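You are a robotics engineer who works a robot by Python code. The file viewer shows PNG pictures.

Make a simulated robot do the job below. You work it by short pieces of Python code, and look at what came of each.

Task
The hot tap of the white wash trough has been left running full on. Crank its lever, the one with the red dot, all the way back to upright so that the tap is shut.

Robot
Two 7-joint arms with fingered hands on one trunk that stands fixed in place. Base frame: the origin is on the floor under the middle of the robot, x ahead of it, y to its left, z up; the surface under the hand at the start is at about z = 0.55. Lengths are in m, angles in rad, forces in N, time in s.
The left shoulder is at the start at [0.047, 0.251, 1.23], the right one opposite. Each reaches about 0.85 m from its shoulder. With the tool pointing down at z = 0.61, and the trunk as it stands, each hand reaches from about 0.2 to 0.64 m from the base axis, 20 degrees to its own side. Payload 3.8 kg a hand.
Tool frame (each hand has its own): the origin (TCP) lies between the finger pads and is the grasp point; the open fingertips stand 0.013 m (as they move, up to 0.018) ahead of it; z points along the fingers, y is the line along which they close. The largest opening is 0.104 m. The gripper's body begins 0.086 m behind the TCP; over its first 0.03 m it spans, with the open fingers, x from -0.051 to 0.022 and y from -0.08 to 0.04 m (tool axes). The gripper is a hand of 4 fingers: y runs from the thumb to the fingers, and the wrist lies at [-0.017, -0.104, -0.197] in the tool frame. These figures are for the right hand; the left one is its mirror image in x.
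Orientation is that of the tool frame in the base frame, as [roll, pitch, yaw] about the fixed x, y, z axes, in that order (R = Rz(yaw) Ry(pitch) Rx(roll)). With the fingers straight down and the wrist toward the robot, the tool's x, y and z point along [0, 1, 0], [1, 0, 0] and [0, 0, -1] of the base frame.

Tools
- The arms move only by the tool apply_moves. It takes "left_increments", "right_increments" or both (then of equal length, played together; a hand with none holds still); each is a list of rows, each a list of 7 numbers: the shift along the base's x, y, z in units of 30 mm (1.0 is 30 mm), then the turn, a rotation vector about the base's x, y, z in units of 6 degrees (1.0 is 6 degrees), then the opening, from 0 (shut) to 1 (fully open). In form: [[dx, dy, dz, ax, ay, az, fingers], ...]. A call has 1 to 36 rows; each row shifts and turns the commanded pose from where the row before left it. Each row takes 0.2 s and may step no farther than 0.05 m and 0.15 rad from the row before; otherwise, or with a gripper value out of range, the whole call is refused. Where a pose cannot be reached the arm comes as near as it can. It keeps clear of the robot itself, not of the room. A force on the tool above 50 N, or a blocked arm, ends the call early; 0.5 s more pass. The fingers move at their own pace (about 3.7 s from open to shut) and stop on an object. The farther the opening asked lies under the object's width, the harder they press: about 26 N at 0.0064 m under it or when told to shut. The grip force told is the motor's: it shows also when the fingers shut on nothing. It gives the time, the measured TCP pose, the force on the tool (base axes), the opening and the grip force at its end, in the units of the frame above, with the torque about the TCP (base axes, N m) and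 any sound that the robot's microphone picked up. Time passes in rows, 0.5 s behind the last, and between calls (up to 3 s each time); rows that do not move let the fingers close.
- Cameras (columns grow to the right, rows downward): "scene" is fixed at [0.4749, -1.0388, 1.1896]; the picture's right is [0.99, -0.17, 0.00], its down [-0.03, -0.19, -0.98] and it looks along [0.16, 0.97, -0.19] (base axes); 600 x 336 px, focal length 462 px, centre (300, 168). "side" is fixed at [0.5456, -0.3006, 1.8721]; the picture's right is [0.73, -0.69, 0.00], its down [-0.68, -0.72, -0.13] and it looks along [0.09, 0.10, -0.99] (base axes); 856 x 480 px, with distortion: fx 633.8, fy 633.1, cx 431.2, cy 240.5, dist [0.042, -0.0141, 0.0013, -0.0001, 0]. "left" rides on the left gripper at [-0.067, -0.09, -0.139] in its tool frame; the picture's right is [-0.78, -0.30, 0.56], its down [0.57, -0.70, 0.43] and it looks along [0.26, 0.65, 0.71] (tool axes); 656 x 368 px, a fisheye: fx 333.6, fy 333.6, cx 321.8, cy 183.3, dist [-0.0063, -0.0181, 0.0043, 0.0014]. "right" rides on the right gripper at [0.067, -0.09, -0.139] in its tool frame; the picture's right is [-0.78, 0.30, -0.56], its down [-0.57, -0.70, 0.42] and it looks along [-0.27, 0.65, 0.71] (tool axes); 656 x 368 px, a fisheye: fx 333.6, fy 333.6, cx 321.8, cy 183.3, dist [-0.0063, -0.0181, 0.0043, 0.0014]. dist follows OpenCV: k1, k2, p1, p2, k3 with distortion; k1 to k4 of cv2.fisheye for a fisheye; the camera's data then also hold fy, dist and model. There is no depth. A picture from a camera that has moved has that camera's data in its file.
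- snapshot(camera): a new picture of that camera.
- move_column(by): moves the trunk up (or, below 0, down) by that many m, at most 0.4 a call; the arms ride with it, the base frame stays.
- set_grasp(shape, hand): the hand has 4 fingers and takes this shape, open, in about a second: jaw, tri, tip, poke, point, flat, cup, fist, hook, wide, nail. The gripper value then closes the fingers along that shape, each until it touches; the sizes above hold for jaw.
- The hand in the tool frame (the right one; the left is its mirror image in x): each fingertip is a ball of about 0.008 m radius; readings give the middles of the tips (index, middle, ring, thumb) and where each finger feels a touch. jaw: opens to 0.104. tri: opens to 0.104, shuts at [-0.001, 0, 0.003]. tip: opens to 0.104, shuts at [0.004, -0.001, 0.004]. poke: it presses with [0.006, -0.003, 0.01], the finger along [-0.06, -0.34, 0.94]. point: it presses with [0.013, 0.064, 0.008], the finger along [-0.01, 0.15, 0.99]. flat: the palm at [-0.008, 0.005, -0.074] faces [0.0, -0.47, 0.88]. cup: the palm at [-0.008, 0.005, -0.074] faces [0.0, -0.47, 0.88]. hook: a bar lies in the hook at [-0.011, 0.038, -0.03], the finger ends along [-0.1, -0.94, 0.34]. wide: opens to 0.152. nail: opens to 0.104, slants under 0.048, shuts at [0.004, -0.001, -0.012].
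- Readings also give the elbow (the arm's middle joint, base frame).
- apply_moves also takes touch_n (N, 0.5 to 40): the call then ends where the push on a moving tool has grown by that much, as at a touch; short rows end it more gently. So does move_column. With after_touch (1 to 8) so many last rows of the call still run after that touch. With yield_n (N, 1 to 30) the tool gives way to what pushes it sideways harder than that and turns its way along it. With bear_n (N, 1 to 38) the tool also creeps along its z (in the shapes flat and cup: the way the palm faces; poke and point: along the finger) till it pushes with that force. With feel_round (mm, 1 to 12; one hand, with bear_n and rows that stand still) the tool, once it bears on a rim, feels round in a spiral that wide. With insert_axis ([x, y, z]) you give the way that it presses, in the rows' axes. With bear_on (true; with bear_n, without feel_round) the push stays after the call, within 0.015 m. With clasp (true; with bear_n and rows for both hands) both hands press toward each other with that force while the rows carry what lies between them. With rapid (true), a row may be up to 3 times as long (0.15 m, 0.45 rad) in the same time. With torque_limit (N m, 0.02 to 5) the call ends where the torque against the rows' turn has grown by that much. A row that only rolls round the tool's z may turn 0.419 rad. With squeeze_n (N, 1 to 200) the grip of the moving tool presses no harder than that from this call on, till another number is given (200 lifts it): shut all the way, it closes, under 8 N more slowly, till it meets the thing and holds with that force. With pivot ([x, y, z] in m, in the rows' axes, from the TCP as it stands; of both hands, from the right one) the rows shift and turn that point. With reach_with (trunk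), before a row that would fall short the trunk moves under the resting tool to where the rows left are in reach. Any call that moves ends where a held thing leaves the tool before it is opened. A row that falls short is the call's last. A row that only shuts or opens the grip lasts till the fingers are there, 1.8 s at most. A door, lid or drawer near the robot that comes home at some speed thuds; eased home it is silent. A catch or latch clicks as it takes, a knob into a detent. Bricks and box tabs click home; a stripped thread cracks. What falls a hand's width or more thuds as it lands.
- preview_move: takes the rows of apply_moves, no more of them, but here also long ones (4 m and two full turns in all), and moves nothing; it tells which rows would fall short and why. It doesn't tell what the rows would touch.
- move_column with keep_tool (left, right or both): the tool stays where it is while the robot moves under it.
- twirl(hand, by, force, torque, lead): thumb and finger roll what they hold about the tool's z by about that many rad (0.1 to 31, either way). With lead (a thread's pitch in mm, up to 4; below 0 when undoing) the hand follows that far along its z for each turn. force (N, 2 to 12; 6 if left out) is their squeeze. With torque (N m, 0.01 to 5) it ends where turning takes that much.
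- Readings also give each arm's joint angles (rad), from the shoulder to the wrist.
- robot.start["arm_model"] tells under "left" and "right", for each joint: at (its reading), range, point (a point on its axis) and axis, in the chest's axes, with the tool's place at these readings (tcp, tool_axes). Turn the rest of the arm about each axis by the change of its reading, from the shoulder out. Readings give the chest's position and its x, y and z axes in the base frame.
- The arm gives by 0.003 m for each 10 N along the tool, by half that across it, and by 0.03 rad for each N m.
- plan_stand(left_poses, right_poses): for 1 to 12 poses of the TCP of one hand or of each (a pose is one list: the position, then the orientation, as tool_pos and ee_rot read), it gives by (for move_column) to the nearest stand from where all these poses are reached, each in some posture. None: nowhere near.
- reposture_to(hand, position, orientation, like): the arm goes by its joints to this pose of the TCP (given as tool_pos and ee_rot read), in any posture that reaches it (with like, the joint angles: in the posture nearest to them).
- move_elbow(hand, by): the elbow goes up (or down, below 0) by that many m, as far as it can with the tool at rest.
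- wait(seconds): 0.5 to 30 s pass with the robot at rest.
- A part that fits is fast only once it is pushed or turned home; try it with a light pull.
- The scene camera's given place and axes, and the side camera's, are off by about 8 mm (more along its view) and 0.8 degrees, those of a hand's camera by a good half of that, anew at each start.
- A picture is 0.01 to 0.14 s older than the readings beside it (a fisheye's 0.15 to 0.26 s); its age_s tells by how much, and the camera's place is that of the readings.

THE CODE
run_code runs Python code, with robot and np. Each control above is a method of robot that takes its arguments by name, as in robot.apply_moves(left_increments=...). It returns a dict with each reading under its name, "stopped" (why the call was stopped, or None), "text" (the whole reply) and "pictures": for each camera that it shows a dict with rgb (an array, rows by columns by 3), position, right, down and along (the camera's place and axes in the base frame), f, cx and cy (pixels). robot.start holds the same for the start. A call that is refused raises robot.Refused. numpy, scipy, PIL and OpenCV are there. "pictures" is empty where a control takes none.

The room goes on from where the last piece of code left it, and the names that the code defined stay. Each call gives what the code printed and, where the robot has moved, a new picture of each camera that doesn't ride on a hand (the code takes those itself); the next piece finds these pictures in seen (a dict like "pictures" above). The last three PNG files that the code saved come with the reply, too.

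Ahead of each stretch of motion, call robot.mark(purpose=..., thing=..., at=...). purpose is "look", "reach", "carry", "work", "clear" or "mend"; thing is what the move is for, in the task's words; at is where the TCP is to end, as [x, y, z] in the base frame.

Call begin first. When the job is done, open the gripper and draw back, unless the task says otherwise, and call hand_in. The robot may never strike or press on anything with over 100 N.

Request:
begin()

```text
The code runs in /workdir/runs/start0.
t: 0.0
left_tool_pos: [0.4981, -0.0107, 1.2163]
left_ee_rot: [-3.14, -0.002, 1.57]
left_contact_force: [0.4, -0.1, -0.4]
left_torque: [0.01, 0.01, 0.03]
left_finger_gap: 0.1039
left_grasp_force: 0.1
left_shape: jaw
left_fingertips: [[-0.0119, 0.0592, 0.0032], [0.0113, 0.0604, 0.0042], [0.0342, 0.0603, -0.0005], [0.0002, -0.0601, 0.0009]]
left_joint angles: [1.682, 0.112, -1.025, 1.677, 0.951, -2.016, 1.248]
left_elbow: [0.3698, 0.2608, 1.2578]
right_tool_pos: [0.3633, -0.4989, 1.0674]
right_ee_rot: [-3.14, -0.001, 1.571]
right_contact_force: [0.2, 0.4, -0.2]
right_torque: [0.01, 0.01, 0.02]
right_finger_gap: 0.1036
right_grasp_force: 0.1
right_shape: jaw
right_fingertips: [[0.0117, 0.0584, 0.0034], [-0.0107, 0.0609, 0.0038], [-0.0348, 0.0589, -0.0001], [-0.0002, -0.0604, 0.0013]]
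right_joint angles: [0.075, 2.56, -0.768, 2.185, 0.698, 0.159, 1.527]
right_elbow: [0.0684, -0.4467, 1.4917]
trunk travel left (down, up): [-0.382, 0.374]
chest position: [0.0313, -0.0016, 1.2318]
chest axes: [[0.9972, 0.0001, -0.0753], [0.0, 1.0, 0.0013], [0.0753, -0.0013, 0.9972]]
at 0 s; pictures: scene, side
```

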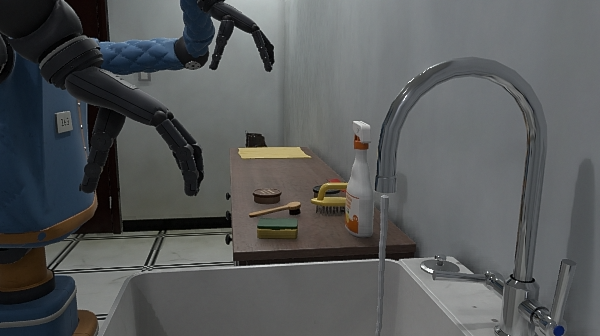

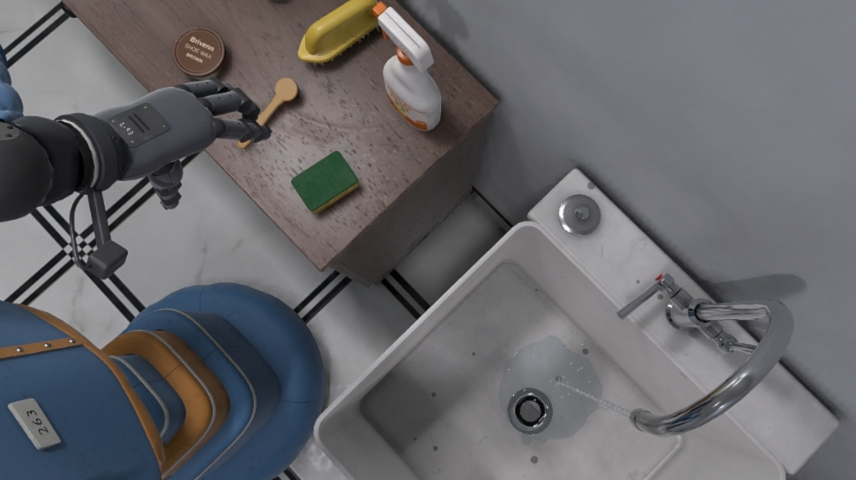

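```python
from PIL import Image
import cv2, json
print(robot.start.keys())
print(robot.start['arm_model'])
P={}
for c in ['scene','side','left','right']:
    r=robot.snapshot(camera=c)
    p=r['pictures'][c]; P[c]=p
    print(c,{k:v for k,v in p.items() if k!='rgb'})
def crop(p,box,s,name):
    im=Image.fromarray(p['rgb']).crop(box)
    im=im.resize((im.width*s,im.height*s),Image.BICUBIC); im.save(name)
crop(P['scene'],(400,226,600,336),6,'a.png')
crop(P['side'],(590,240,810,400),5,'b.png')
crop(P['right'],(0,0,656,368),2,'c.png')
```

```text
dict_keys(['stopped', 'text', 't', 'left_tool_pos', 'left_ee_rot', 'left_contact_force', 'left_torque', 'left_finger_gap', 'left_grasp_force', 'left_shape', 'left_fingertips', 'left_joint angles', 'left_elbow', 'right_tool_pos', 'right_ee_rot', 'right_contact_force', 'right_torque', 'right_finger_gap', 'right_grasp_force', 'right_shape', 'right_fingertips', 'right_joint angles', 'right_elbow', 'trunk travel left (down, up)', 'chest position', 'chest axes', 'pictures', 'arm_model'])
{'left': {'at': [1.68267, 0.11188, -1.02433, 1.67709, 0.95033, -2.01551, 1.24808], 'range': [[-1.15192, 2.96706], [-0.40143, 2.56563], [-2.56563, 2.56563], [0.03491, 2.51327], [-2.86234, 2.86234], [-2.00713, 2.00713], [-3.00197, 3.00197]], 'point': [[0.0165, 0.1833, 0.0004], [0.0165, 0.2523, 0.0003], [0.112, 0.2631, 0.0113], [0.3358, 0.2632, 0.0526], [0.3584, 0.1824, 0.1064], [0.3443, 0.0093, 0.2103], [0.3806, 0.0092, 0.1691]], 'axis': [[-0.0001, -1.0, 0.0013], [-0.1144, 0.0013, 0.9934], [-0.9872, -0.1118, -0.1135], [0.1553, -0.5176, -0.8414], [0.0697, 0.8553, -0.5133], [-0.7114, -0.3181, -0.6266], [-0.6613, 0.0012, 0.7502]], 'slides': [False, False, False, False, False, False, False], 'tcp': [0.4635, -0.0078, 0.0224], 'tool_axes': [[0.0, 1.0, -0.0016],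 [0.9971, 0.0001, 0.0767], [0.0767, -0.0016, -0.9971]]}, 'right': {'at': [0.07522, 2.56022, -0.76794, 2.18498, 0.69866, 0.159, 1.52699], 'range': [[-1.15192, 2.96706], [-0.40143, 2.56563], [-2.56563, 2.56563], [0.03491, 2.51327], [-2.86234, 2.86234], [-2.00713, 2.00713], [-3.00197, 3.00197]], 'point': [[0.0165, -0.18, 0.0009], [0.0165, -0.249, 0.001], [0.0102, -0.302, 0.0817], [0.0175, -0.4429, 0.2603], [0.0904, -0.4812, 0.204], [0.2215, -0.5134, 0.0532], [0.2579, -0.5134, 0.012]], 'axis': [[-0.0001, -1.0, 0.0013], [-0.997, 0.0, -0.0779], [-0.0652, -0.5481, 0.8339], [0.6619, 0.6016, 0.4472], [0.6479, -0.1591, -0.745], [0.7493, -0.0427, 0.6608], [0.6614, -0.001, -0.75]], 'slides': [False, False, False, False, False, False, False], 'tcp': [0.3407, -0.4968, -0.1347], 'tool_axes': [[-0.0002, 1.0, -0.0014], [0.997, 0.0003, 0.0768], [0.0768, -0.0014, -0.997]]}}
scene {'position': array([ 0.4749, -1.0388,  1.1896]), 'right': array([ 0.9858, -0.1677,  0.    ]), 'down': array([-0.0322, -0.1894, -0.9814]), 'along': array([ 0.1645,  0.9675, -0.1921]), 'f': 461.6, 'cx': 300.0, 'cy': 168.0, 'age_s': 0.097}
side {'position': array([ 0.5456, -0.3006,  1.8721]), 'right': array([ 0.7267, -0.687 ,  0.    ]), 'down': array([-0.6809, -0.7203, -0.1324]), 'along': array([ 0.0909,  0.0962, -0.9912]), 'f': 633.8, 'cx': 431.2, 'cy': 240.5, 'fy': 633.1, 'dist': array([ 0.042 , -0.0141,  0.0013, -0.0001,  0.    ]), 'model': 'radial', 'age_s': 0.083}
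left {'position': array([ 0.4084, -0.078 ,  1.3549]), 'right': array([-0.2982, -0.7749, -0.5573]), 'down': array([-0.7012,  0.5741, -0.423 ]), 'along': array([ 0.6477,  0.2647, -0.7144]), 'f': 333.6, 'cx': 321.8, 'cy': 183.3, 'fy': 333.6, 'dist': array([-0.0063, -0.0181,  0.0043,  0.0014]), 'model': 'fisheye', 'age_s': 0.211}
right {'position': array([ 0.2743, -0.4312,  1.2077]), 'right': array([ 0.2975, -0.7766,  0.5554]), 'down': array([-0.7012, -0.5726, -0.4249]), 'along': array([ 0.648 , -0.263 , -0.7148]), 'f': 333.6, 'cx': 321.8, 'cy': 183.3, 'fy': 333.6, 'dist': array([-0.0063, -0.0181,  0.0043,  0.0014]), 'model': 'fisheye', 'age_s': 0.258}
at 0 s; pictures: a.png, b.png, c.png
```

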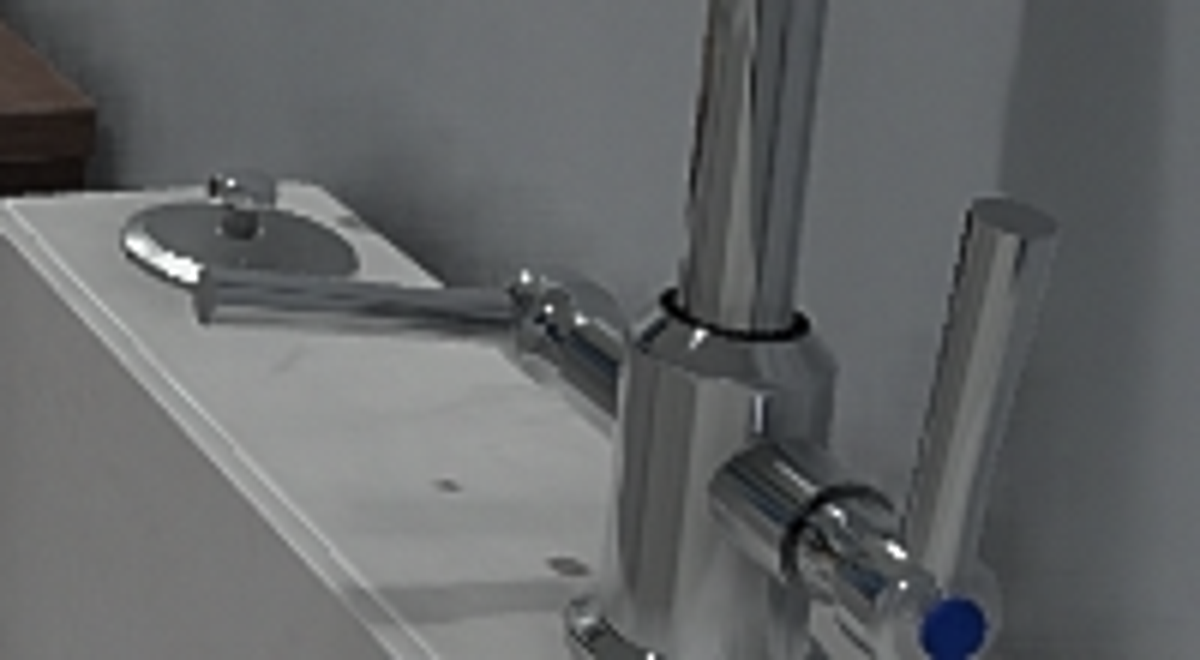

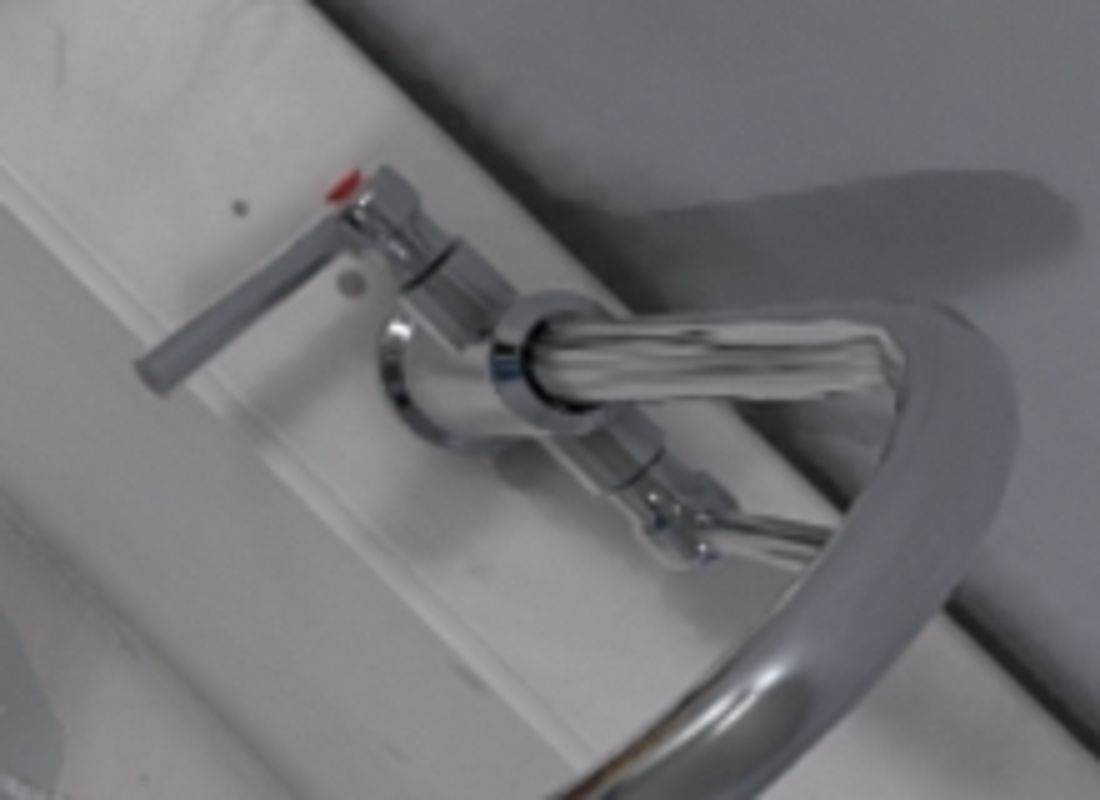

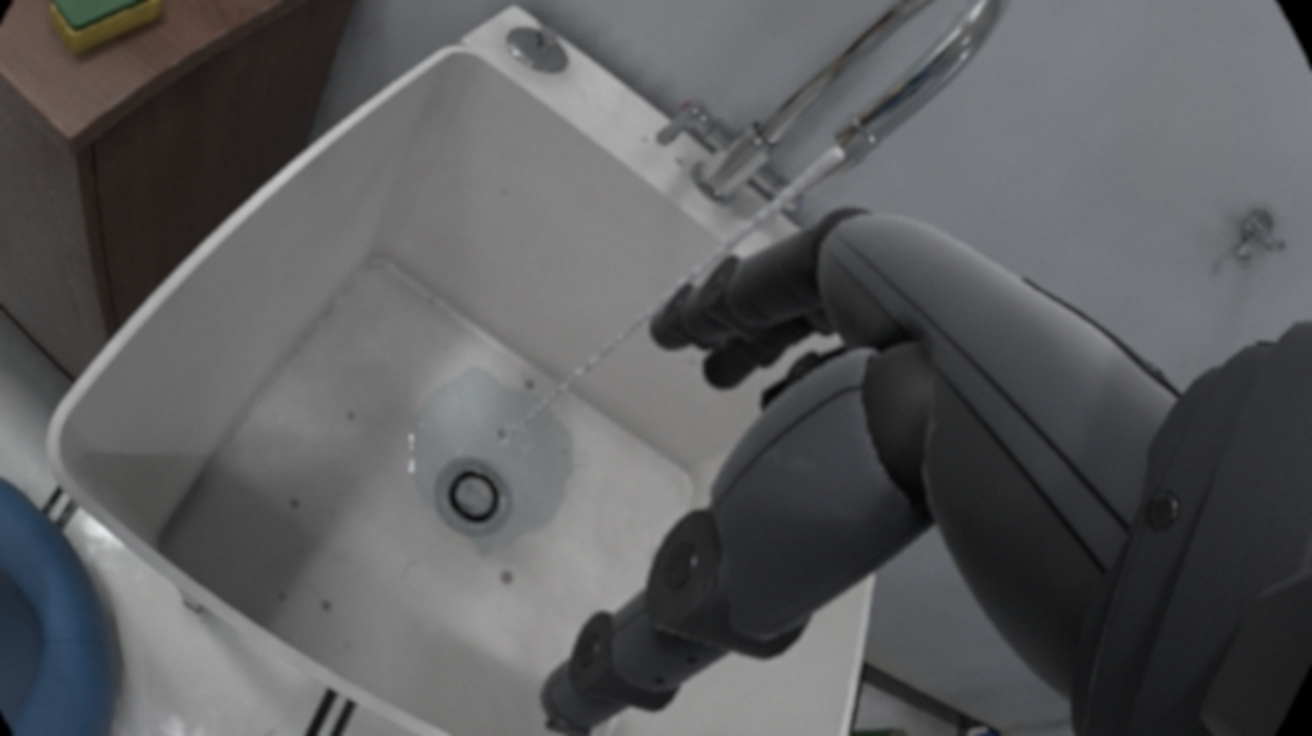

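```python
from scipy.spatial.transform import Rotation as Rot
np.set_printoptions(precision=4,suppress=True)
def KD(p):
    K=np.array([[p['f'],0,p['cx']],[0,p.get('fy',p['f']),p['cy']],[0,0,1.]])
    return K,np.array(p.get('dist',np.zeros(5)),float)
def Rc(p): return np.array([p['right'],p['down'],p['along']])
def ray(p,uv):
    K,D=KD(p); a=np.array(uv,float).reshape(1,1,2)
    n=(cv2.fisheye.undistortPoints(a,K,D) if p.get('model')=='fisheye' else cv2.undistortPoints(a,K,D)).ravel()
    d=Rc(p).T@np.array([n[0],n[1],1]); return np.array(p['position']),d/np.linalg.norm(d)
def proj(p,X):
    K,D=KD(p); X=np.atleast_2d(X); c=((X-p['position'])@Rc(p).T).reshape(-1,1,3)
    if p.get('model')=='fisheye': u=cv2.fisheye.projectPoints(c,np.zeros(3),np.zeros(3),K,D)[0]
    else: u=cv2.projectPoints(c,np.zeros(3),np.zeros(3),K,D)[0]
    return u.reshape(-1,2)
def tri(obs):
    A=np.zeros((3,3));b=np.zeros(3)
    for p,uv in obs:
        o,d=ray(p,uv);M=np.eye(3)-np.outer(d,d);A+=M;b+=M@o
    X=np.linalg.solve(A,b)
    return X,[np.round(proj(p,X)[0]-uv,1) for p,uv in obs]
S=lambda u,v:(P['scene'],(400+u/6-.5,226+v/6-.5))
T=lambda u,v:(P['side'],(590+u/5-.5,240+v/5-.5))
H=lambda u,v:(P['right'],(u/2-.5,v/2-.5))
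print('tip',tri([S(205,295),T(152,377),H(663,138)]))
print('tip2',tri([S(205,295),T(152,377)]))
print('hub',tri([S(555,312),T(372,210),H(692,115)]))
print('blue',tri([S(953,628),T(703,560),H(795,205)]))
print('collar',tri([S(735,312),T(570,365),H(760,135)]))
print('nozzle',tri([(P['scene'],(385,192)),(P['side'],(638,420)),H(842,152)]))
print('plug',tri([S(243,185),(P['side'],(582,213)),H(540,38)]))
print('corner',tri([S(318,185),(P['side'],(577,168)),H(517,5)]))
print('drain',tri([(P['side'],(529,410)),H(473,496)]))
print('table corner',tri([(P['scene'],(415,244)),(P['side'],(499,101))]))
print('table corner f',tri([(P['scene'],(233,253)),(P['side'],(321,269)),H(73,140)]))
print('bottle top',tri([(P['scene'],(361,122)),(P['side'],(410,35))]))
crop(P['right'],(300,20,460,130),7,'c.png')
crop(P['left'],(0,0,656,368),2,'b.png')
crop(P['scene'],(0,0,600,336),2,'a.png')
```

```text
tip (array([ 0.7589, -0.4774,  0.9193]), [array([0. , 1.1]), array([-2.8, -1.6]), array([2.8, 0.2])])
tip2 (array([ 0.7583, -0.4809,  0.9227]), [array([ 0.8, -0.2]), array([-0.8,  0.3])])
hub (array([ 0.8424, -0.4889,  0.9121]), [array([1. , 2.3]), array([-3.8, -0.7]), array([ 2.7, -1.1])])
blue (array([ 0.8391, -0.6246,  0.9113]), [array([1.6, 2. ]), array([-4.7, -2.4]), array([3.1, 0.1])])
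collar (array([ 0.8428, -0.5507,  0.9412]), [array([1.4, 1.5]), array([-4.8, -2.2]), array([3.2, 0.3])])
nozzle (array([ 0.6532, -0.5552,  1.0605]), [array([-1.3,  2. ]), array([-2.1, -3.6]), array([4.4, 0.7])])
plug (array([ 0.8398, -0.331 ,  0.8799]), [array([-1.7,  2.4]), array([-2.9, -2.1]), array([ 4.1, -0.8])])
corner (array([ 0.8945, -0.2766,  0.8585]), [array([-0.9,  0.3]), array([-0.8, -1.1]), array([1.3, 0.4])])
drain (array([ 0.5726, -0.5546,  0.5497]), [array([-1.9, -1.8]), array([2.1, 1. ])])
table corner (array([ 0.8961, -0.1028,  0.8193]), [array([-1. ,  0.2]), array([ 1.1, -0.6])])
table corner f (array([ 0.4806, -0.1073,  0.8236]), [array([-4.5,  1.6]), array([ 1.6, -2. ]), array([ 2.4, -3.4])])
bottle top (array([ 0.7877, -0.0105,  1.0883]), [array([-2.1,  0.4]), array([ 3.2, -1.9])])
at 0 s; pictures: c.png, b.png, a.png
```

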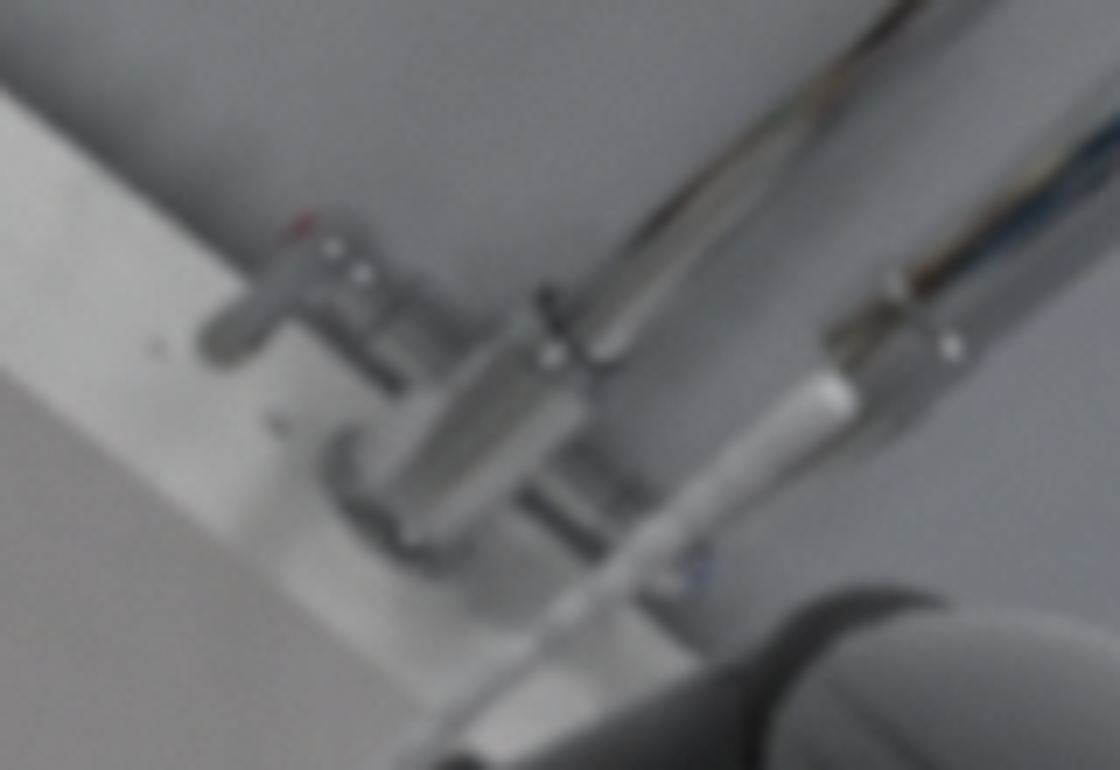

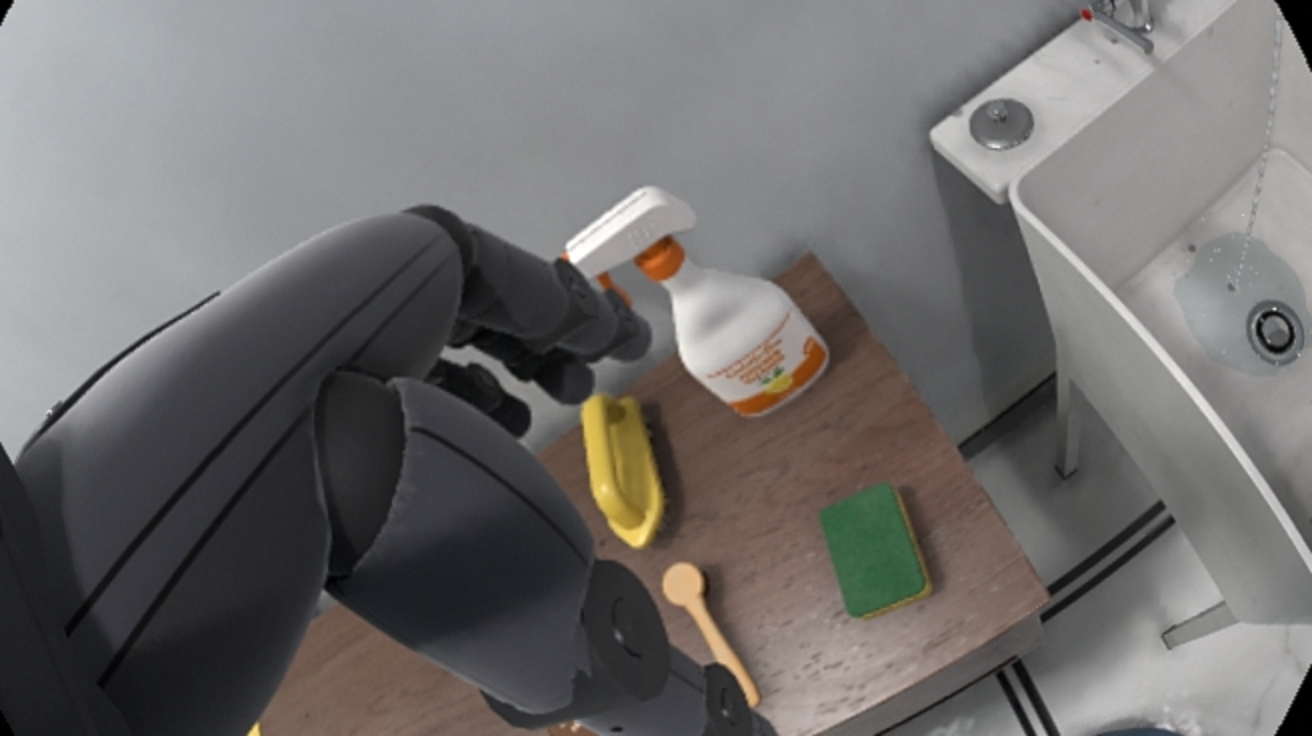

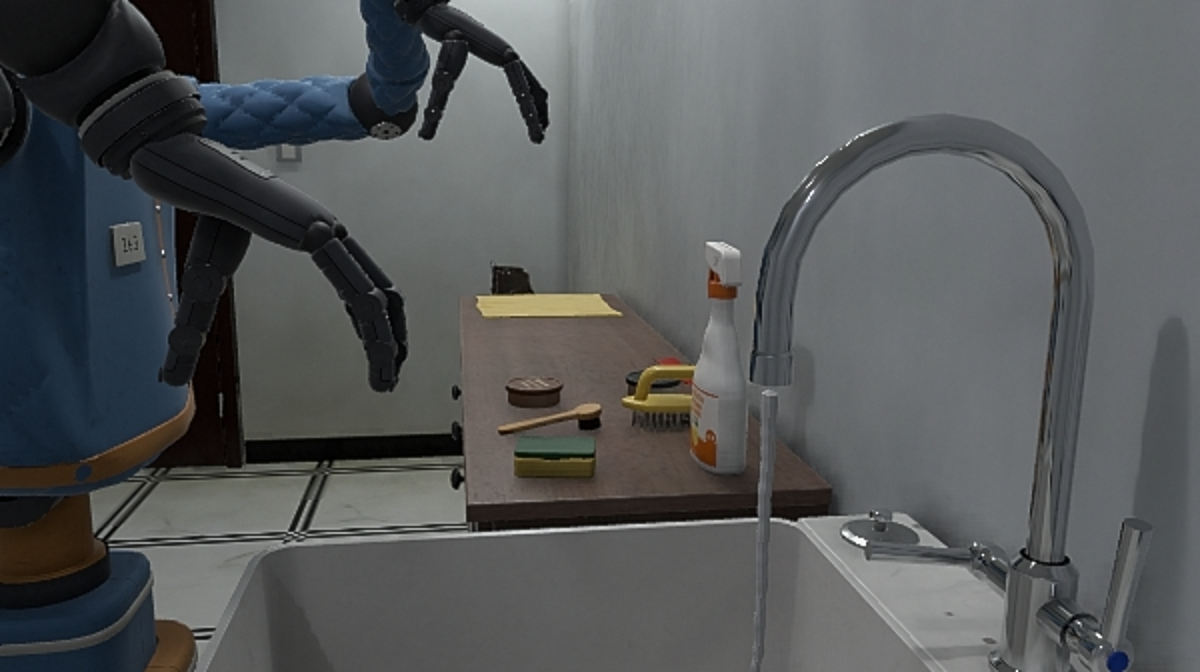

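```python
from PIL import ImageDraw
st=robot.start
def pose(r,h='right'): return np.array(r[h+'_tool_pos']),Rot.from_euler('xyz',r[h+'_ee_rot'])
def tips(r,h='right'):
    p,R=pose(r,h); return p+R.apply(np.array(r[h+'_fingertips']))
def cropm(p,box,s,pts=None):
    im=Image.fromarray(p['rgb']).crop(box); im=im.resize((im.width*s,im.height*s),Image.BICUBIC)
    d=ImageDraw.Draw(im)
    if pts is not None:
        for u,v in proj(p,pts):
            x=(u+.5-box[0])*s;y=(v+.5-box[1])*s
            d.ellipse((x-3,y-3,x+3,y+3),outline=(0,255,0))
    return im
def gam(im,g=0.6): return Image.fromarray((255*(np.asarray(im)/255.)**g).astype(np.uint8))
al=np.vstack([tips(st),tips(st,'left')])
gam(cropm(P['scene'],(60,30,300,210),5,al)).save('a.png')
gam(cropm(P['side'],(130,60,380,230),5,tips(st,'left'))).save('b.png')
cropm(P['left'],(450,0,610,110),7,np.array([[0.7589,-0.4774,0.9193],[0.8424,-0.4889,0.9121],[0.8398,-0.331,0.8799],[0.8945,-0.2766,0.8585]])).save('c.png')
import inspect
print([m for m in dir(robot) if not m.startswith('_')])
```

```text
['Refused', 'start']
at 0 s; pictures: a.png, b.png, c.png
```

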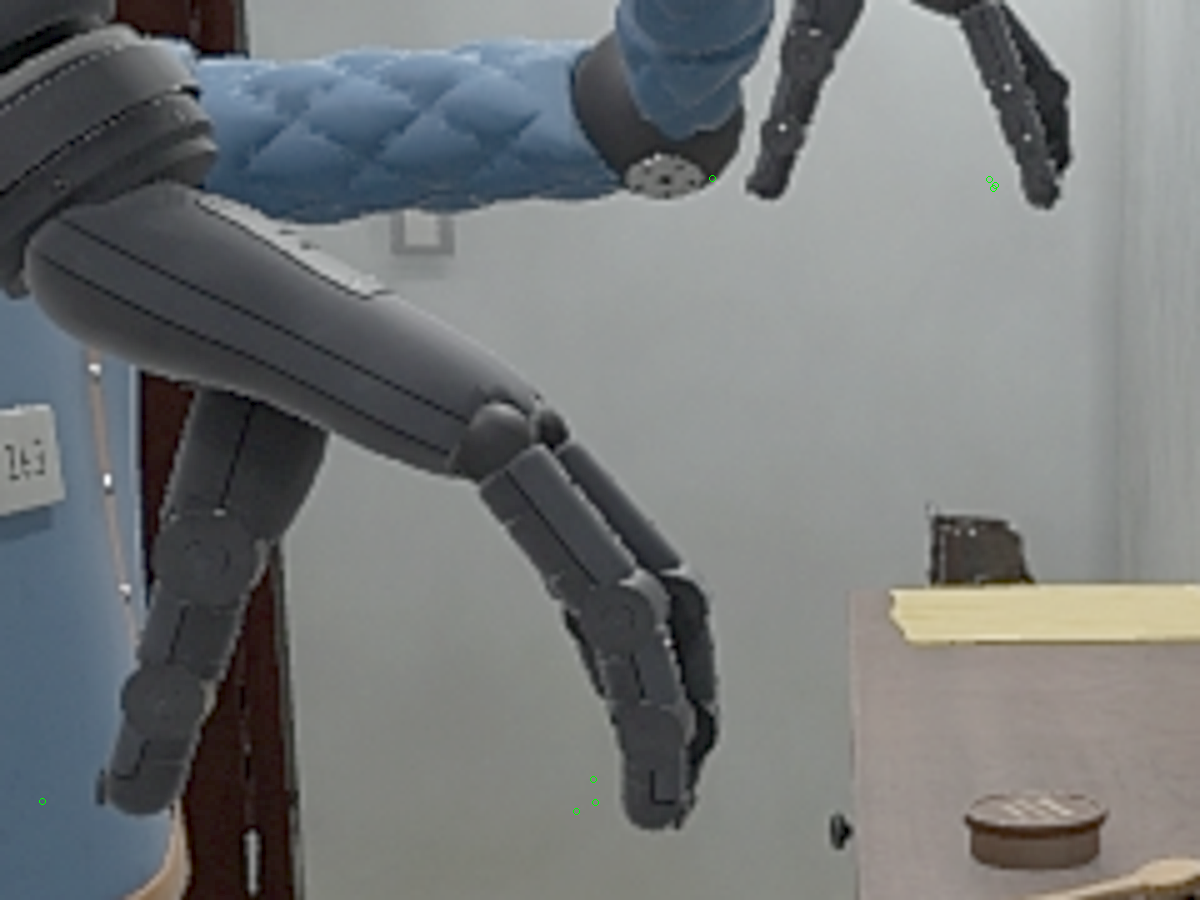

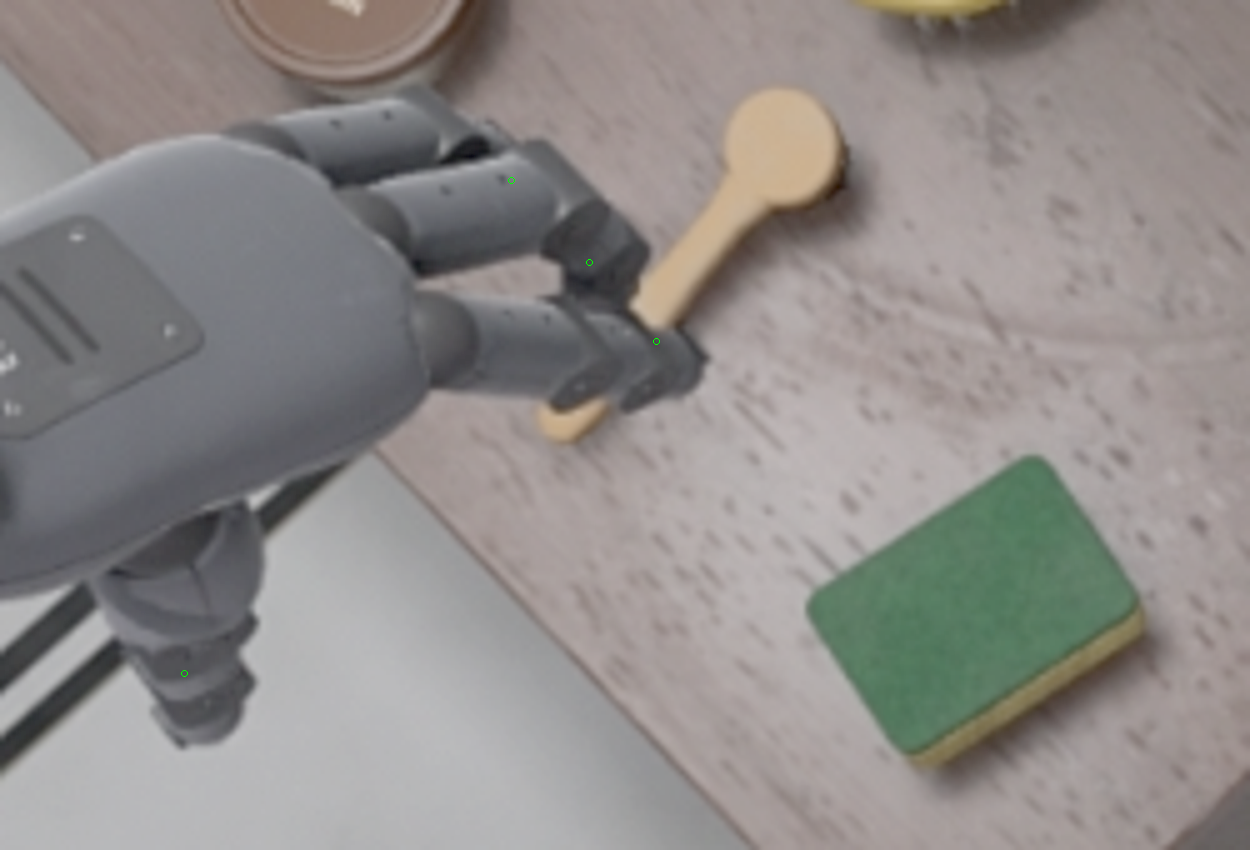

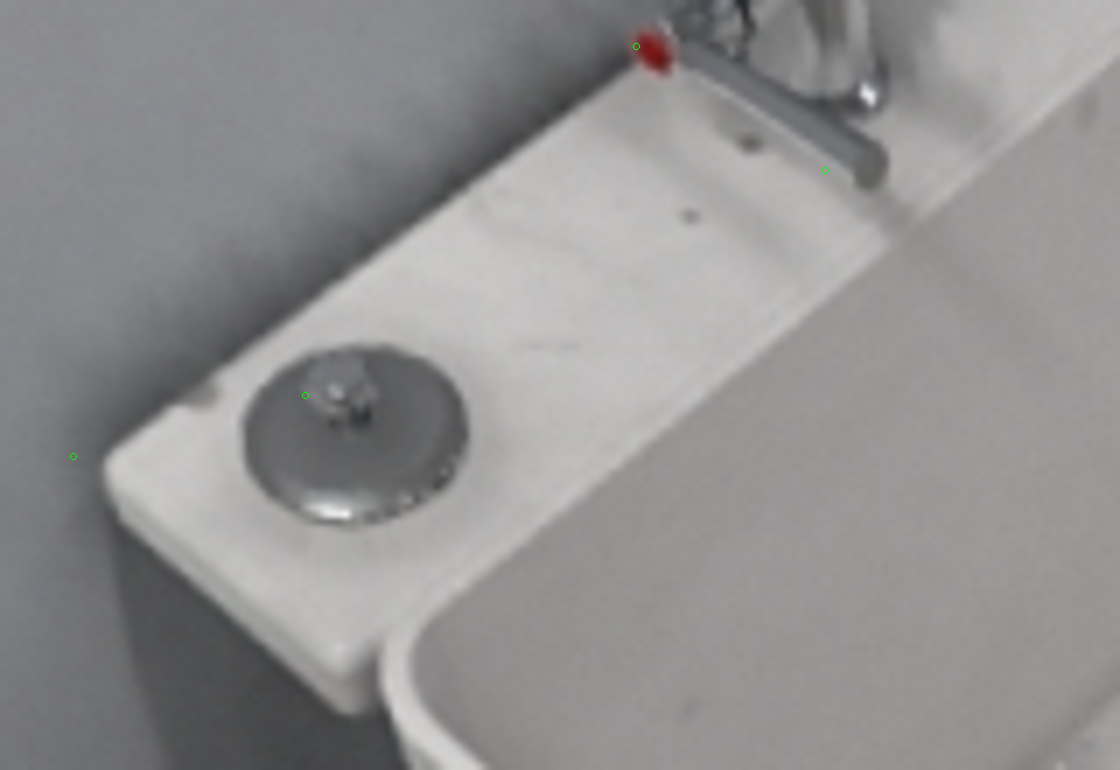

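```python
from scipy.optimize import least_squares
def adj(p,x):
    q=dict(p);M=Rot.from_rotvec(x[:3]).as_matrix()@Rc(p)
    q['position']=np.array(p['position'])+Rc(p).T@x[3:]
    q['right'],q['down'],q['along']=M; return q
def ob(c,box,s,p=None): return lambda u,v,w=1:(c,p or P[c],np.array([box[0]+u/s-.5,box[1]+v/s-.5]),w)
S=ob('scene',(400,226),6);S2=ob('scene',(0,0),2);S5=ob('scene',(60,30),5)
T=ob('side',(590,240),5);T1=ob('side',(0,0),1);T5=ob('side',(130,60),5)
H=ob('right',(0,0),2);H7=ob('right',(300,20),7)
L=ob('left',(0,0),2);L7=ob('left',(450,0),7)
pts={
'tip':[S(205,295),T(150,378),H7(220,345),L7(871,166)],
'red':[T(343,187),H7(303,225),L7(653,52)],
'blue':[S(953,628),H7(698,565)],
'collar':[S(735,312),T(570,365),H7(572,335,.5)],
'plug':[S(243,188),T1(582,214),H(540,38),L7(340,385)],
'corner':[S(318,185),T1(577,168),H(517,5),L7(102,465)],
'drain':[T1(529.5,410.5),H(473,496),L(1275,328)],
'tc':[S2(831,488),T1(499,101),L(812,253)],
'tf':[S2(467,506),T1(321,269),H(73,140),L(1050,597)],
'nozzle':[S2(771,385),T1(638,420,.4),H7(845,370,.5)],
'sp1':[T5(912,757),S2(515,452,.5),L(853,618),H(75,28,.5)],
'sp2':[T5(1143,600),S2(595,450,.5),L(927,594)],
'spot1':[S(447,486),T(240,208),L7(690,216),H7(157,348)],
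'spot2':[S(567,566),T(351,284),L7(750,143),H7(277,425)],
}
tr,tl=tips(st),tips(st,'left')
known=[(tr[3],S5(140,780,.4)),(tr[2],S5(655,795,.4)),(tl[3],S5(767,183,.7)),(tl[0],S5(1041,192,.7)),(tl[3],T5(203,705,.5)),(tl[0],T5(668,360,.3)),
 (tr[0],H(675,328,.3)),(tr[1],H(727,366,.3)),(tl[0],L(628,337,.3)),(tl[1],L(571,381,.3))]
cams=['scene','side','right','left']
def bundle():
    names=list(pts)
    X0=[tri([(p,uv) for c,p,uv,w in pts[n]])[0] for n in names]
    def res(x):
        C=dict(zip(cams,x[:24].reshape(4,6)));X=x[24:].reshape(-1,3);r=[]
        for c in cams:
            k=1 if c in('scene','side') else .55
            r+=list(C[c]/(k*np.array([.012,.012,.012,.007,.007,.012])))
        for n,Xi in zip(names,X):
            for c,p,uv,w in pts[n]: r+=list(w*(proj(adj(p,C[c]),Xi)[0]-uv)/.7)
        for Xi,(c,p,uv,w) in known: r+=list(w*(proj(adj(p,C[c]),Xi)[0]-uv)/.7)
        return np.array(r)
    s=least_squares(res,np.r_[np.zeros(24),np.ravel(X0)],loss='soft_l1',x_scale=.01)
    sd=np.sqrt(np.diag(np.linalg.inv(s.jac.T@s.jac)))[24:].reshape(-1,3)
    C=dict(zip(cams,s.x[:24].reshape(4,6)));X=dict(zip(names,s.x[24:].reshape(-1,3)))
    print('rms',np.sqrt(np.mean(s.fun**2)));print(C)
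    for n,e in zip(names,sd):print(n,X[n],e,[np.round(proj(adj(p,C[c]),X[n])[0]-uv,1).tolist() for c,p,uv,w in pts[n]])
    print([np.round(proj(adj(p,C[c]),Xi)[0]-uv,1).tolist() for Xi,(c,p,uv,w) in known])
    return C,X
C,X=bundle()
o,d=ray(adj(P['scene'],C['scene']),S(1013,217)[2])
for y in (X['blue'][1],X['blue'][1]+.003): print('cold top',o+d*(y-o[1])/d[1])
```

```text
rms 6.655600005258579
{'scene': array([ 0.0017,  0.0088,  0.0142, -0.008 , -0.0005, -0.0167]), 'side': array([-0.0018,  0.0086, -0.0092,  0.0004, -0.0028,  0.0051]), 'right': array([ 0.0006,  0.0038, -0.0056, -0.0013,  0.002 , -0.0067]), 'left': array([-0.0004,  0.0071, -0.0107, -0.0018, -0.0034,  0.0139])}
tip [ 0.7537 -0.4724  0.9175] [0.0033 0.0021 0.0026] [[0.0, 0.1], [-0.2, 0.1], [0.3, -0.0], [-0.2, 0.0]]
red [ 0.8373 -0.4738  0.9126] [0.004  0.0023 0.0034] [[-0.0, 0.1], [-0.4, 0.2], [-0.2, -0.5]]
blue [ 0.838  -0.6207  0.9106] [0.0045 0.003  0.0032] [[0.1, -0.2], [-0.2, 0.3]]
collar [ 0.8379 -0.5477  0.9421] [0.0041 0.0024 0.0029] [[-0.2, 0.2], [0.1, -0.1], [0.9, -0.7]]
plug [ 0.8345 -0.3277  0.8815] [0.0036 0.0022 0.0032] [[-0.4, 0.5], [0.1, -0.6], [3.4, -0.7], [0.6, 0.5]]
corner [ 0.8894 -0.2707  0.858 ] [0.0039 0.0022 0.0034] [[-0.3, -0.2], [0.4, -0.0], [-0.7, 0.6], [-0.2, -0.3]]
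drain [ 0.5662 -0.5454  0.5513] [0.0043 0.0038 0.0089] [[0.1, -0.3], [0.5, -0.2], [0.7, 1.9]]
tc [ 0.8902 -0.095   0.8189] [0.0038 0.0027 0.0039] [[0.1, -0.2], [0.3, 0.5], [-0.7, 0.4]]
tf [ 0.4745 -0.0958  0.817 ] [0.0021 0.002  0.003 ] [[0.5, 0.2], [0.5, 0.2], [-0.1, -0.4], [0.2, 1.0]]
nozzle [ 0.6476 -0.5473  1.0614] [0.0029 0.0023 0.0019] [[-0.0, -0.1], [-0.4, -1.3], [0.5, 0.7]]
sp1 [ 0.5317 -0.0042  0.8422] [0.004  0.0174 0.0097] [[-5.7, -7.4], [0.0, 1.7], [28.5, -8.8], [-3.3, 0.1]]
sp2 [ 0.6243 -0.0145  0.7644] [0.0156 0.0605 0.2357] [[-0.5, 1.0], [-1.1, 33.4], [-17.8, -37.8]]
spot1 [ 0.8252 -0.4658  0.86  ] [0.0039 0.0023 0.0032] [[0.2, -0.2], [-0.0, 0.2], [-0.1, 0.1], [-0.1, 0.1]]
spot2 [ 0.8328 -0.5062  0.8601] [0.0041 0.0024 0.0032] [[0.1, -0.1], [0.0, 0.2], [-0.1, 0.1], [-0.1, 0.0]]
[[-0.6, 0.2], [-0.6, 0.6], [0.1, -0.8], [0.7, -0.7], [0.1, -0.3], [1.0, 1.0], [-0.7, 1.1], [-1.0, -1.0], [-0.3, 0.2], [0.2, -0.2]]
cold top [ 0.839  -0.6207  0.9942]
cold top [ 0.8416 -0.6177  0.9929]
at 0 s; pictures: none, as the robot has not moved
```

```python
pts.pop('sp1');pts.pop('sp2')
C,X=bundle()
tipT=np.array([0.013,0.064,0.008]); fT=np.array([-.01,.15,.99]); wT=np.array([-.017,-.104,-.197]); camT=np.array([.067,-.09,-.139])
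def ori(yaw,pitch,roll):
    # finger direction yaw / pitch(down); roll 0 = palm down, + = pronated (palm to the right)
    R0=Rot.from_matrix(np.array([[0,1,0],[0,0,1],[1,0,0]]).T)
    R0=Rot.from_euler('y',8.6,degrees=True)*R0
    return Rot.from_euler('xyz',[-roll,pitch,yaw],degrees=True)*R0
p0,R0=pose(st)
def row(pa,Ra,pb,Rb,g=1): return list((pb-pa)/.03)+list((Rb*Ra.inv()).as_rotvec()/np.radians(6))+[g]
hub=np.array([.838,-.478,.912])
for y,pt,ro in [(-50,12,80),(-45,15,70),(-55,15,70),(-40,15,90)]:
    R=ori(y,pt,ro)
    print('\n',y,pt,ro,'finger',R.apply(fT),'wrist',R.apply(wT-tipT),'cam',R.apply(camT-tipT),'turn',np.degrees((R*R0.inv()).magnitude()))
    W=[np.array([.72,-.44,.895])]+[hub+.07*np.array([-np.cos(a),0,np.sin(a)]) for a in np.radians([-12,20,50,80])]
    rows=[];pa,Ra=p0,R0
    for w in W:
        pb=w-R.apply(tipT);rows.append(row(pa,Ra,pb,R));pa,Ra=pb,R
    print(robot.preview_move(right_increments=rows))
```

```text
rms 0.6899247088931696
{'scene': array([ 0.0008,  0.0082,  0.0135, -0.0083,  0.0001, -0.0172]), 'side': array([-0.0011,  0.0054, -0.0094, -0.0022, -0.003 ,  0.0066]), 'right': array([ 0.0015,  0.0028, -0.0057, -0.0015,  0.0018, -0.0062]), 'left': array([ 0.0016,  0.0089, -0.0106, -0.0015, -0.0035,  0.0108])}
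tip [ 0.7535 -0.473   0.9174] [0.0032 0.0021 0.0026] [[-0.0, 0.1], [-0.2, 0.2], [0.3, 0.0], [-0.4, 0.1]]
red [ 0.8372 -0.4744  0.9125] [0.0039 0.0022 0.0033] [[-0.0, 0.2], [-0.4, 0.1], [-0.2, -0.4]]
blue [ 0.8378 -0.6213  0.9104] [0.0044 0.0029 0.0031] [[0.1, -0.2], [-0.2, 0.4]]
collar [ 0.8377 -0.5483  0.9419] [0.004  0.0024 0.0028] [[-0.2, 0.2], [0.1, -0.1], [0.8, -0.6]]
plug [ 0.8344 -0.3284  0.8813] [0.0035 0.0022 0.0032] [[-0.5, 0.6], [0.0, -0.7], [3.3, -0.7], [0.6, 0.4]]
corner [ 0.8894 -0.2713  0.8579] [0.0037 0.0022 0.0034] [[-0.3, -0.1], [0.3, -0.1], [-0.8, 0.5], [-0.0, -0.5]]
drain [ 0.5666 -0.5466  0.5508] [0.0042 0.0037 0.0086] [[0.0, -0.3], [0.8, -0.2], [0.4, 1.2]]
tc [ 0.8903 -0.0954  0.8185] [0.0037 0.0026 0.0038] [[0.0, 0.0], [0.0, 0.2], [-0.3, -0.0]]
tf [ 0.4743 -0.0965  0.8171] [0.002  0.0019 0.003 ] [[0.4, 0.4], [-0.0, 0.4], [-0.5, -0.3], [-0.0, -0.1]]
nozzle [ 0.6476 -0.5475  1.0611] [0.0028 0.0023 0.0018] [[-0.1, -0.0], [-0.1, -1.4], [0.4, 0.7]]
spot1 [ 0.825  -0.4665  0.8599] [0.0038 0.0022 0.0031] [[0.2, -0.2], [-0.1, 0.2], [-0.1, 0.1], [-0.1, 0.1]]
spot2 [ 0.8326 -0.5068  0.86  ] [0.0039 0.0023 0.0031] [[0.2, -0.1], [-0.1, 0.2], [-0.1, 0.1], [-0.1, 0.0]]
[[-0.5, 0.2], [-0.6, 0.5], [-0.1, -0.6], [0.5, -0.5], [-0.4, -0.7], [0.8, 0.5], [-0.7, 1.0], [-1.0, -1.0], [0.0, -0.1], [0.9, -0.7]]

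 -50 12 80 finger [ 0.6298 -0.7528 -0.1985] wrist [-0.2486  0.0806  0.0533] cam [-0.2071  0.0618 -0.0391] turn 79.64154905791631
{'stopped': None, 'text': 'right hand would fall short: row 1, 2, 3, 4, 5 (row 1: joint 1, 2 at its end (1 is at the shoulder); short by 0.065 m and 0.262 rad; another posture of the arm reaches the last pose; with reach_with the robot looks for a place from which the rows are in reach)\nright fingertips at the last pose, as now bent (base frame): [[0.818, -0.476, 0.984], [0.819, -0.483, 1.007], [0.816, -0.486, 1.03], [0.714, -0.536, 0.98]]', 'right hand would fall short': 'row 1, 2, 3, 4, 5 (row 1: joint 1, 2 at its end (1 is at the shoulder); short by 0.065 m and 0.262 rad; another posture of the arm reaches the last pose; with reach_with the robot looks for a place from which the rows are in reach)', 'right fingertips at the last pose, as now bent (base frame)': [[0.818, -0.476, 0.984], [0.819, -0.483, 1.007], [0.816, -0.486, 1.03], [0.714, -0.536, 0.98]], 'pictures': {}}

 -45 15 70 finger [ 0.6834 -0.6879 -0.25  ] wrist [-0.2562  0.0617  0.0414] cam [-0.206   0.0589 -0.0485] turn 74.41905612890609
{'stopped': None, 'text': 'right hand would fall short: row 1, 2, 3, 4, 5 (row 1: joint 1, 2 at its end (1 is at the shoulder); short by 0.069 m and 0.244 rad; another posture of the arm reaches the last pose; with reach_with the robot looks for a place from which the rows are in reach)\nright fingertips at the last pose, as now bent (base frame): [[0.818, -0.477, 0.984], [0.817, -0.486, 1.005], [0.813, -0.494, 1.028], [0.718, -0.539, 0.961]]', 'right hand would fall short': 'row 1, 2, 3, 4, 5 (row 1: joint 1, 2 at its end (1 is at the shoulder); short by 0.069 m and 0.244 rad; another posture of the arm reaches the last pose; with reach_with the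 robot looks for a place from which the rows are in reach)', 'right fingertips at the last pose, as now bent (base frame)': [[0.818, -0.477, 0.984], [0.817, -0.486, 1.005], [0.813, -0.494, 1.028], [0.718, -0.539, 0.961]], 'pictures': {}}

 -55 15 70 finger [ 0.5536 -0.7961 -0.25  ] wrist [-0.2416  0.1052  0.0414] cam [-0.1926  0.0938 -0.0485] turn 72.78241160001416
{'stopped': None, 'text': 'right hand would fall short: row 1, 2, 3, 4, 5 (row 1: joint 1, 2 at its end (1 is at the shoulder); short by 0.075 m and 0.262 rad; another posture of the arm reaches the last pose; with reach_with the robot looks for a place from which the rows are in reach)\nright fingertips at the last pose, as now bent (base frame): [[0.818, -0.476, 0.984], [0.816, -0.485, 1.005], [0.81, -0.492, 1.028], [0.709, -0.519, 0.961]]', 'right hand would fall short': 'row 1, 2, 3, 4, 5 (row 1: joint 1, 2 at its end (1 is at the shoulder); short by 0.075 m and 0.262 rad; another posture of the arm reaches the last pose; with reach_with the robot looks for a place from which the rows are in reach)', 'right fingertips at the last pose, as now bent (base frame)': [[0.818, -0.476, 0.984], [0.816, -0.485, 1.005], [0.81, -0.492, 1.028], [0.709, -0.519, 0.961]], 'pictures': {}}

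 -40 15 90 finger [ 0.7431 -0.6231 -0.2495] wrist [-0.2497  0.0327  0.0879] cam [-0.219   0.0137 -0.0086] turn 85.23859842413044
{'stopped': None, 'text': 'right hand would fall short: row 1, 2, 3, 4, 5 (row 1: joint 1, 2 at its end (1 is at the shoulder); short by 0.041 m and 0.175 rad; another posture of the arm reaches the last pose; with reach_with the robot looks for a place from which the rows are in reach)\nright fingertips at the last pose, as now bent (base frame): [[0.818, -0.478, 0.986], [0.824, -0.481, 1.007], [0.825, -0.483, 1.032], [0.73, -0.557, 1.002]]', 'right hand would fall short': 'row 1, 2, 3, 4, 5 (row 1: joint 1, 2 at its end (1 is at the shoulder); short by 0.041 m and 0.175 rad; another posture of the arm reaches the last pose; with reach_with the robot looks for a place from which the rows are in reach)', 'right fingertips at the last pose, as now bent (base frame)': [[0.818, -0.478, 0.986], [0.824, -0.481, 1.007], [0.825, -0.483, 1.032], [0.73, -0.557, 1.002]], 'pictures': {}}
at 0 s; pictures: scene, side
```

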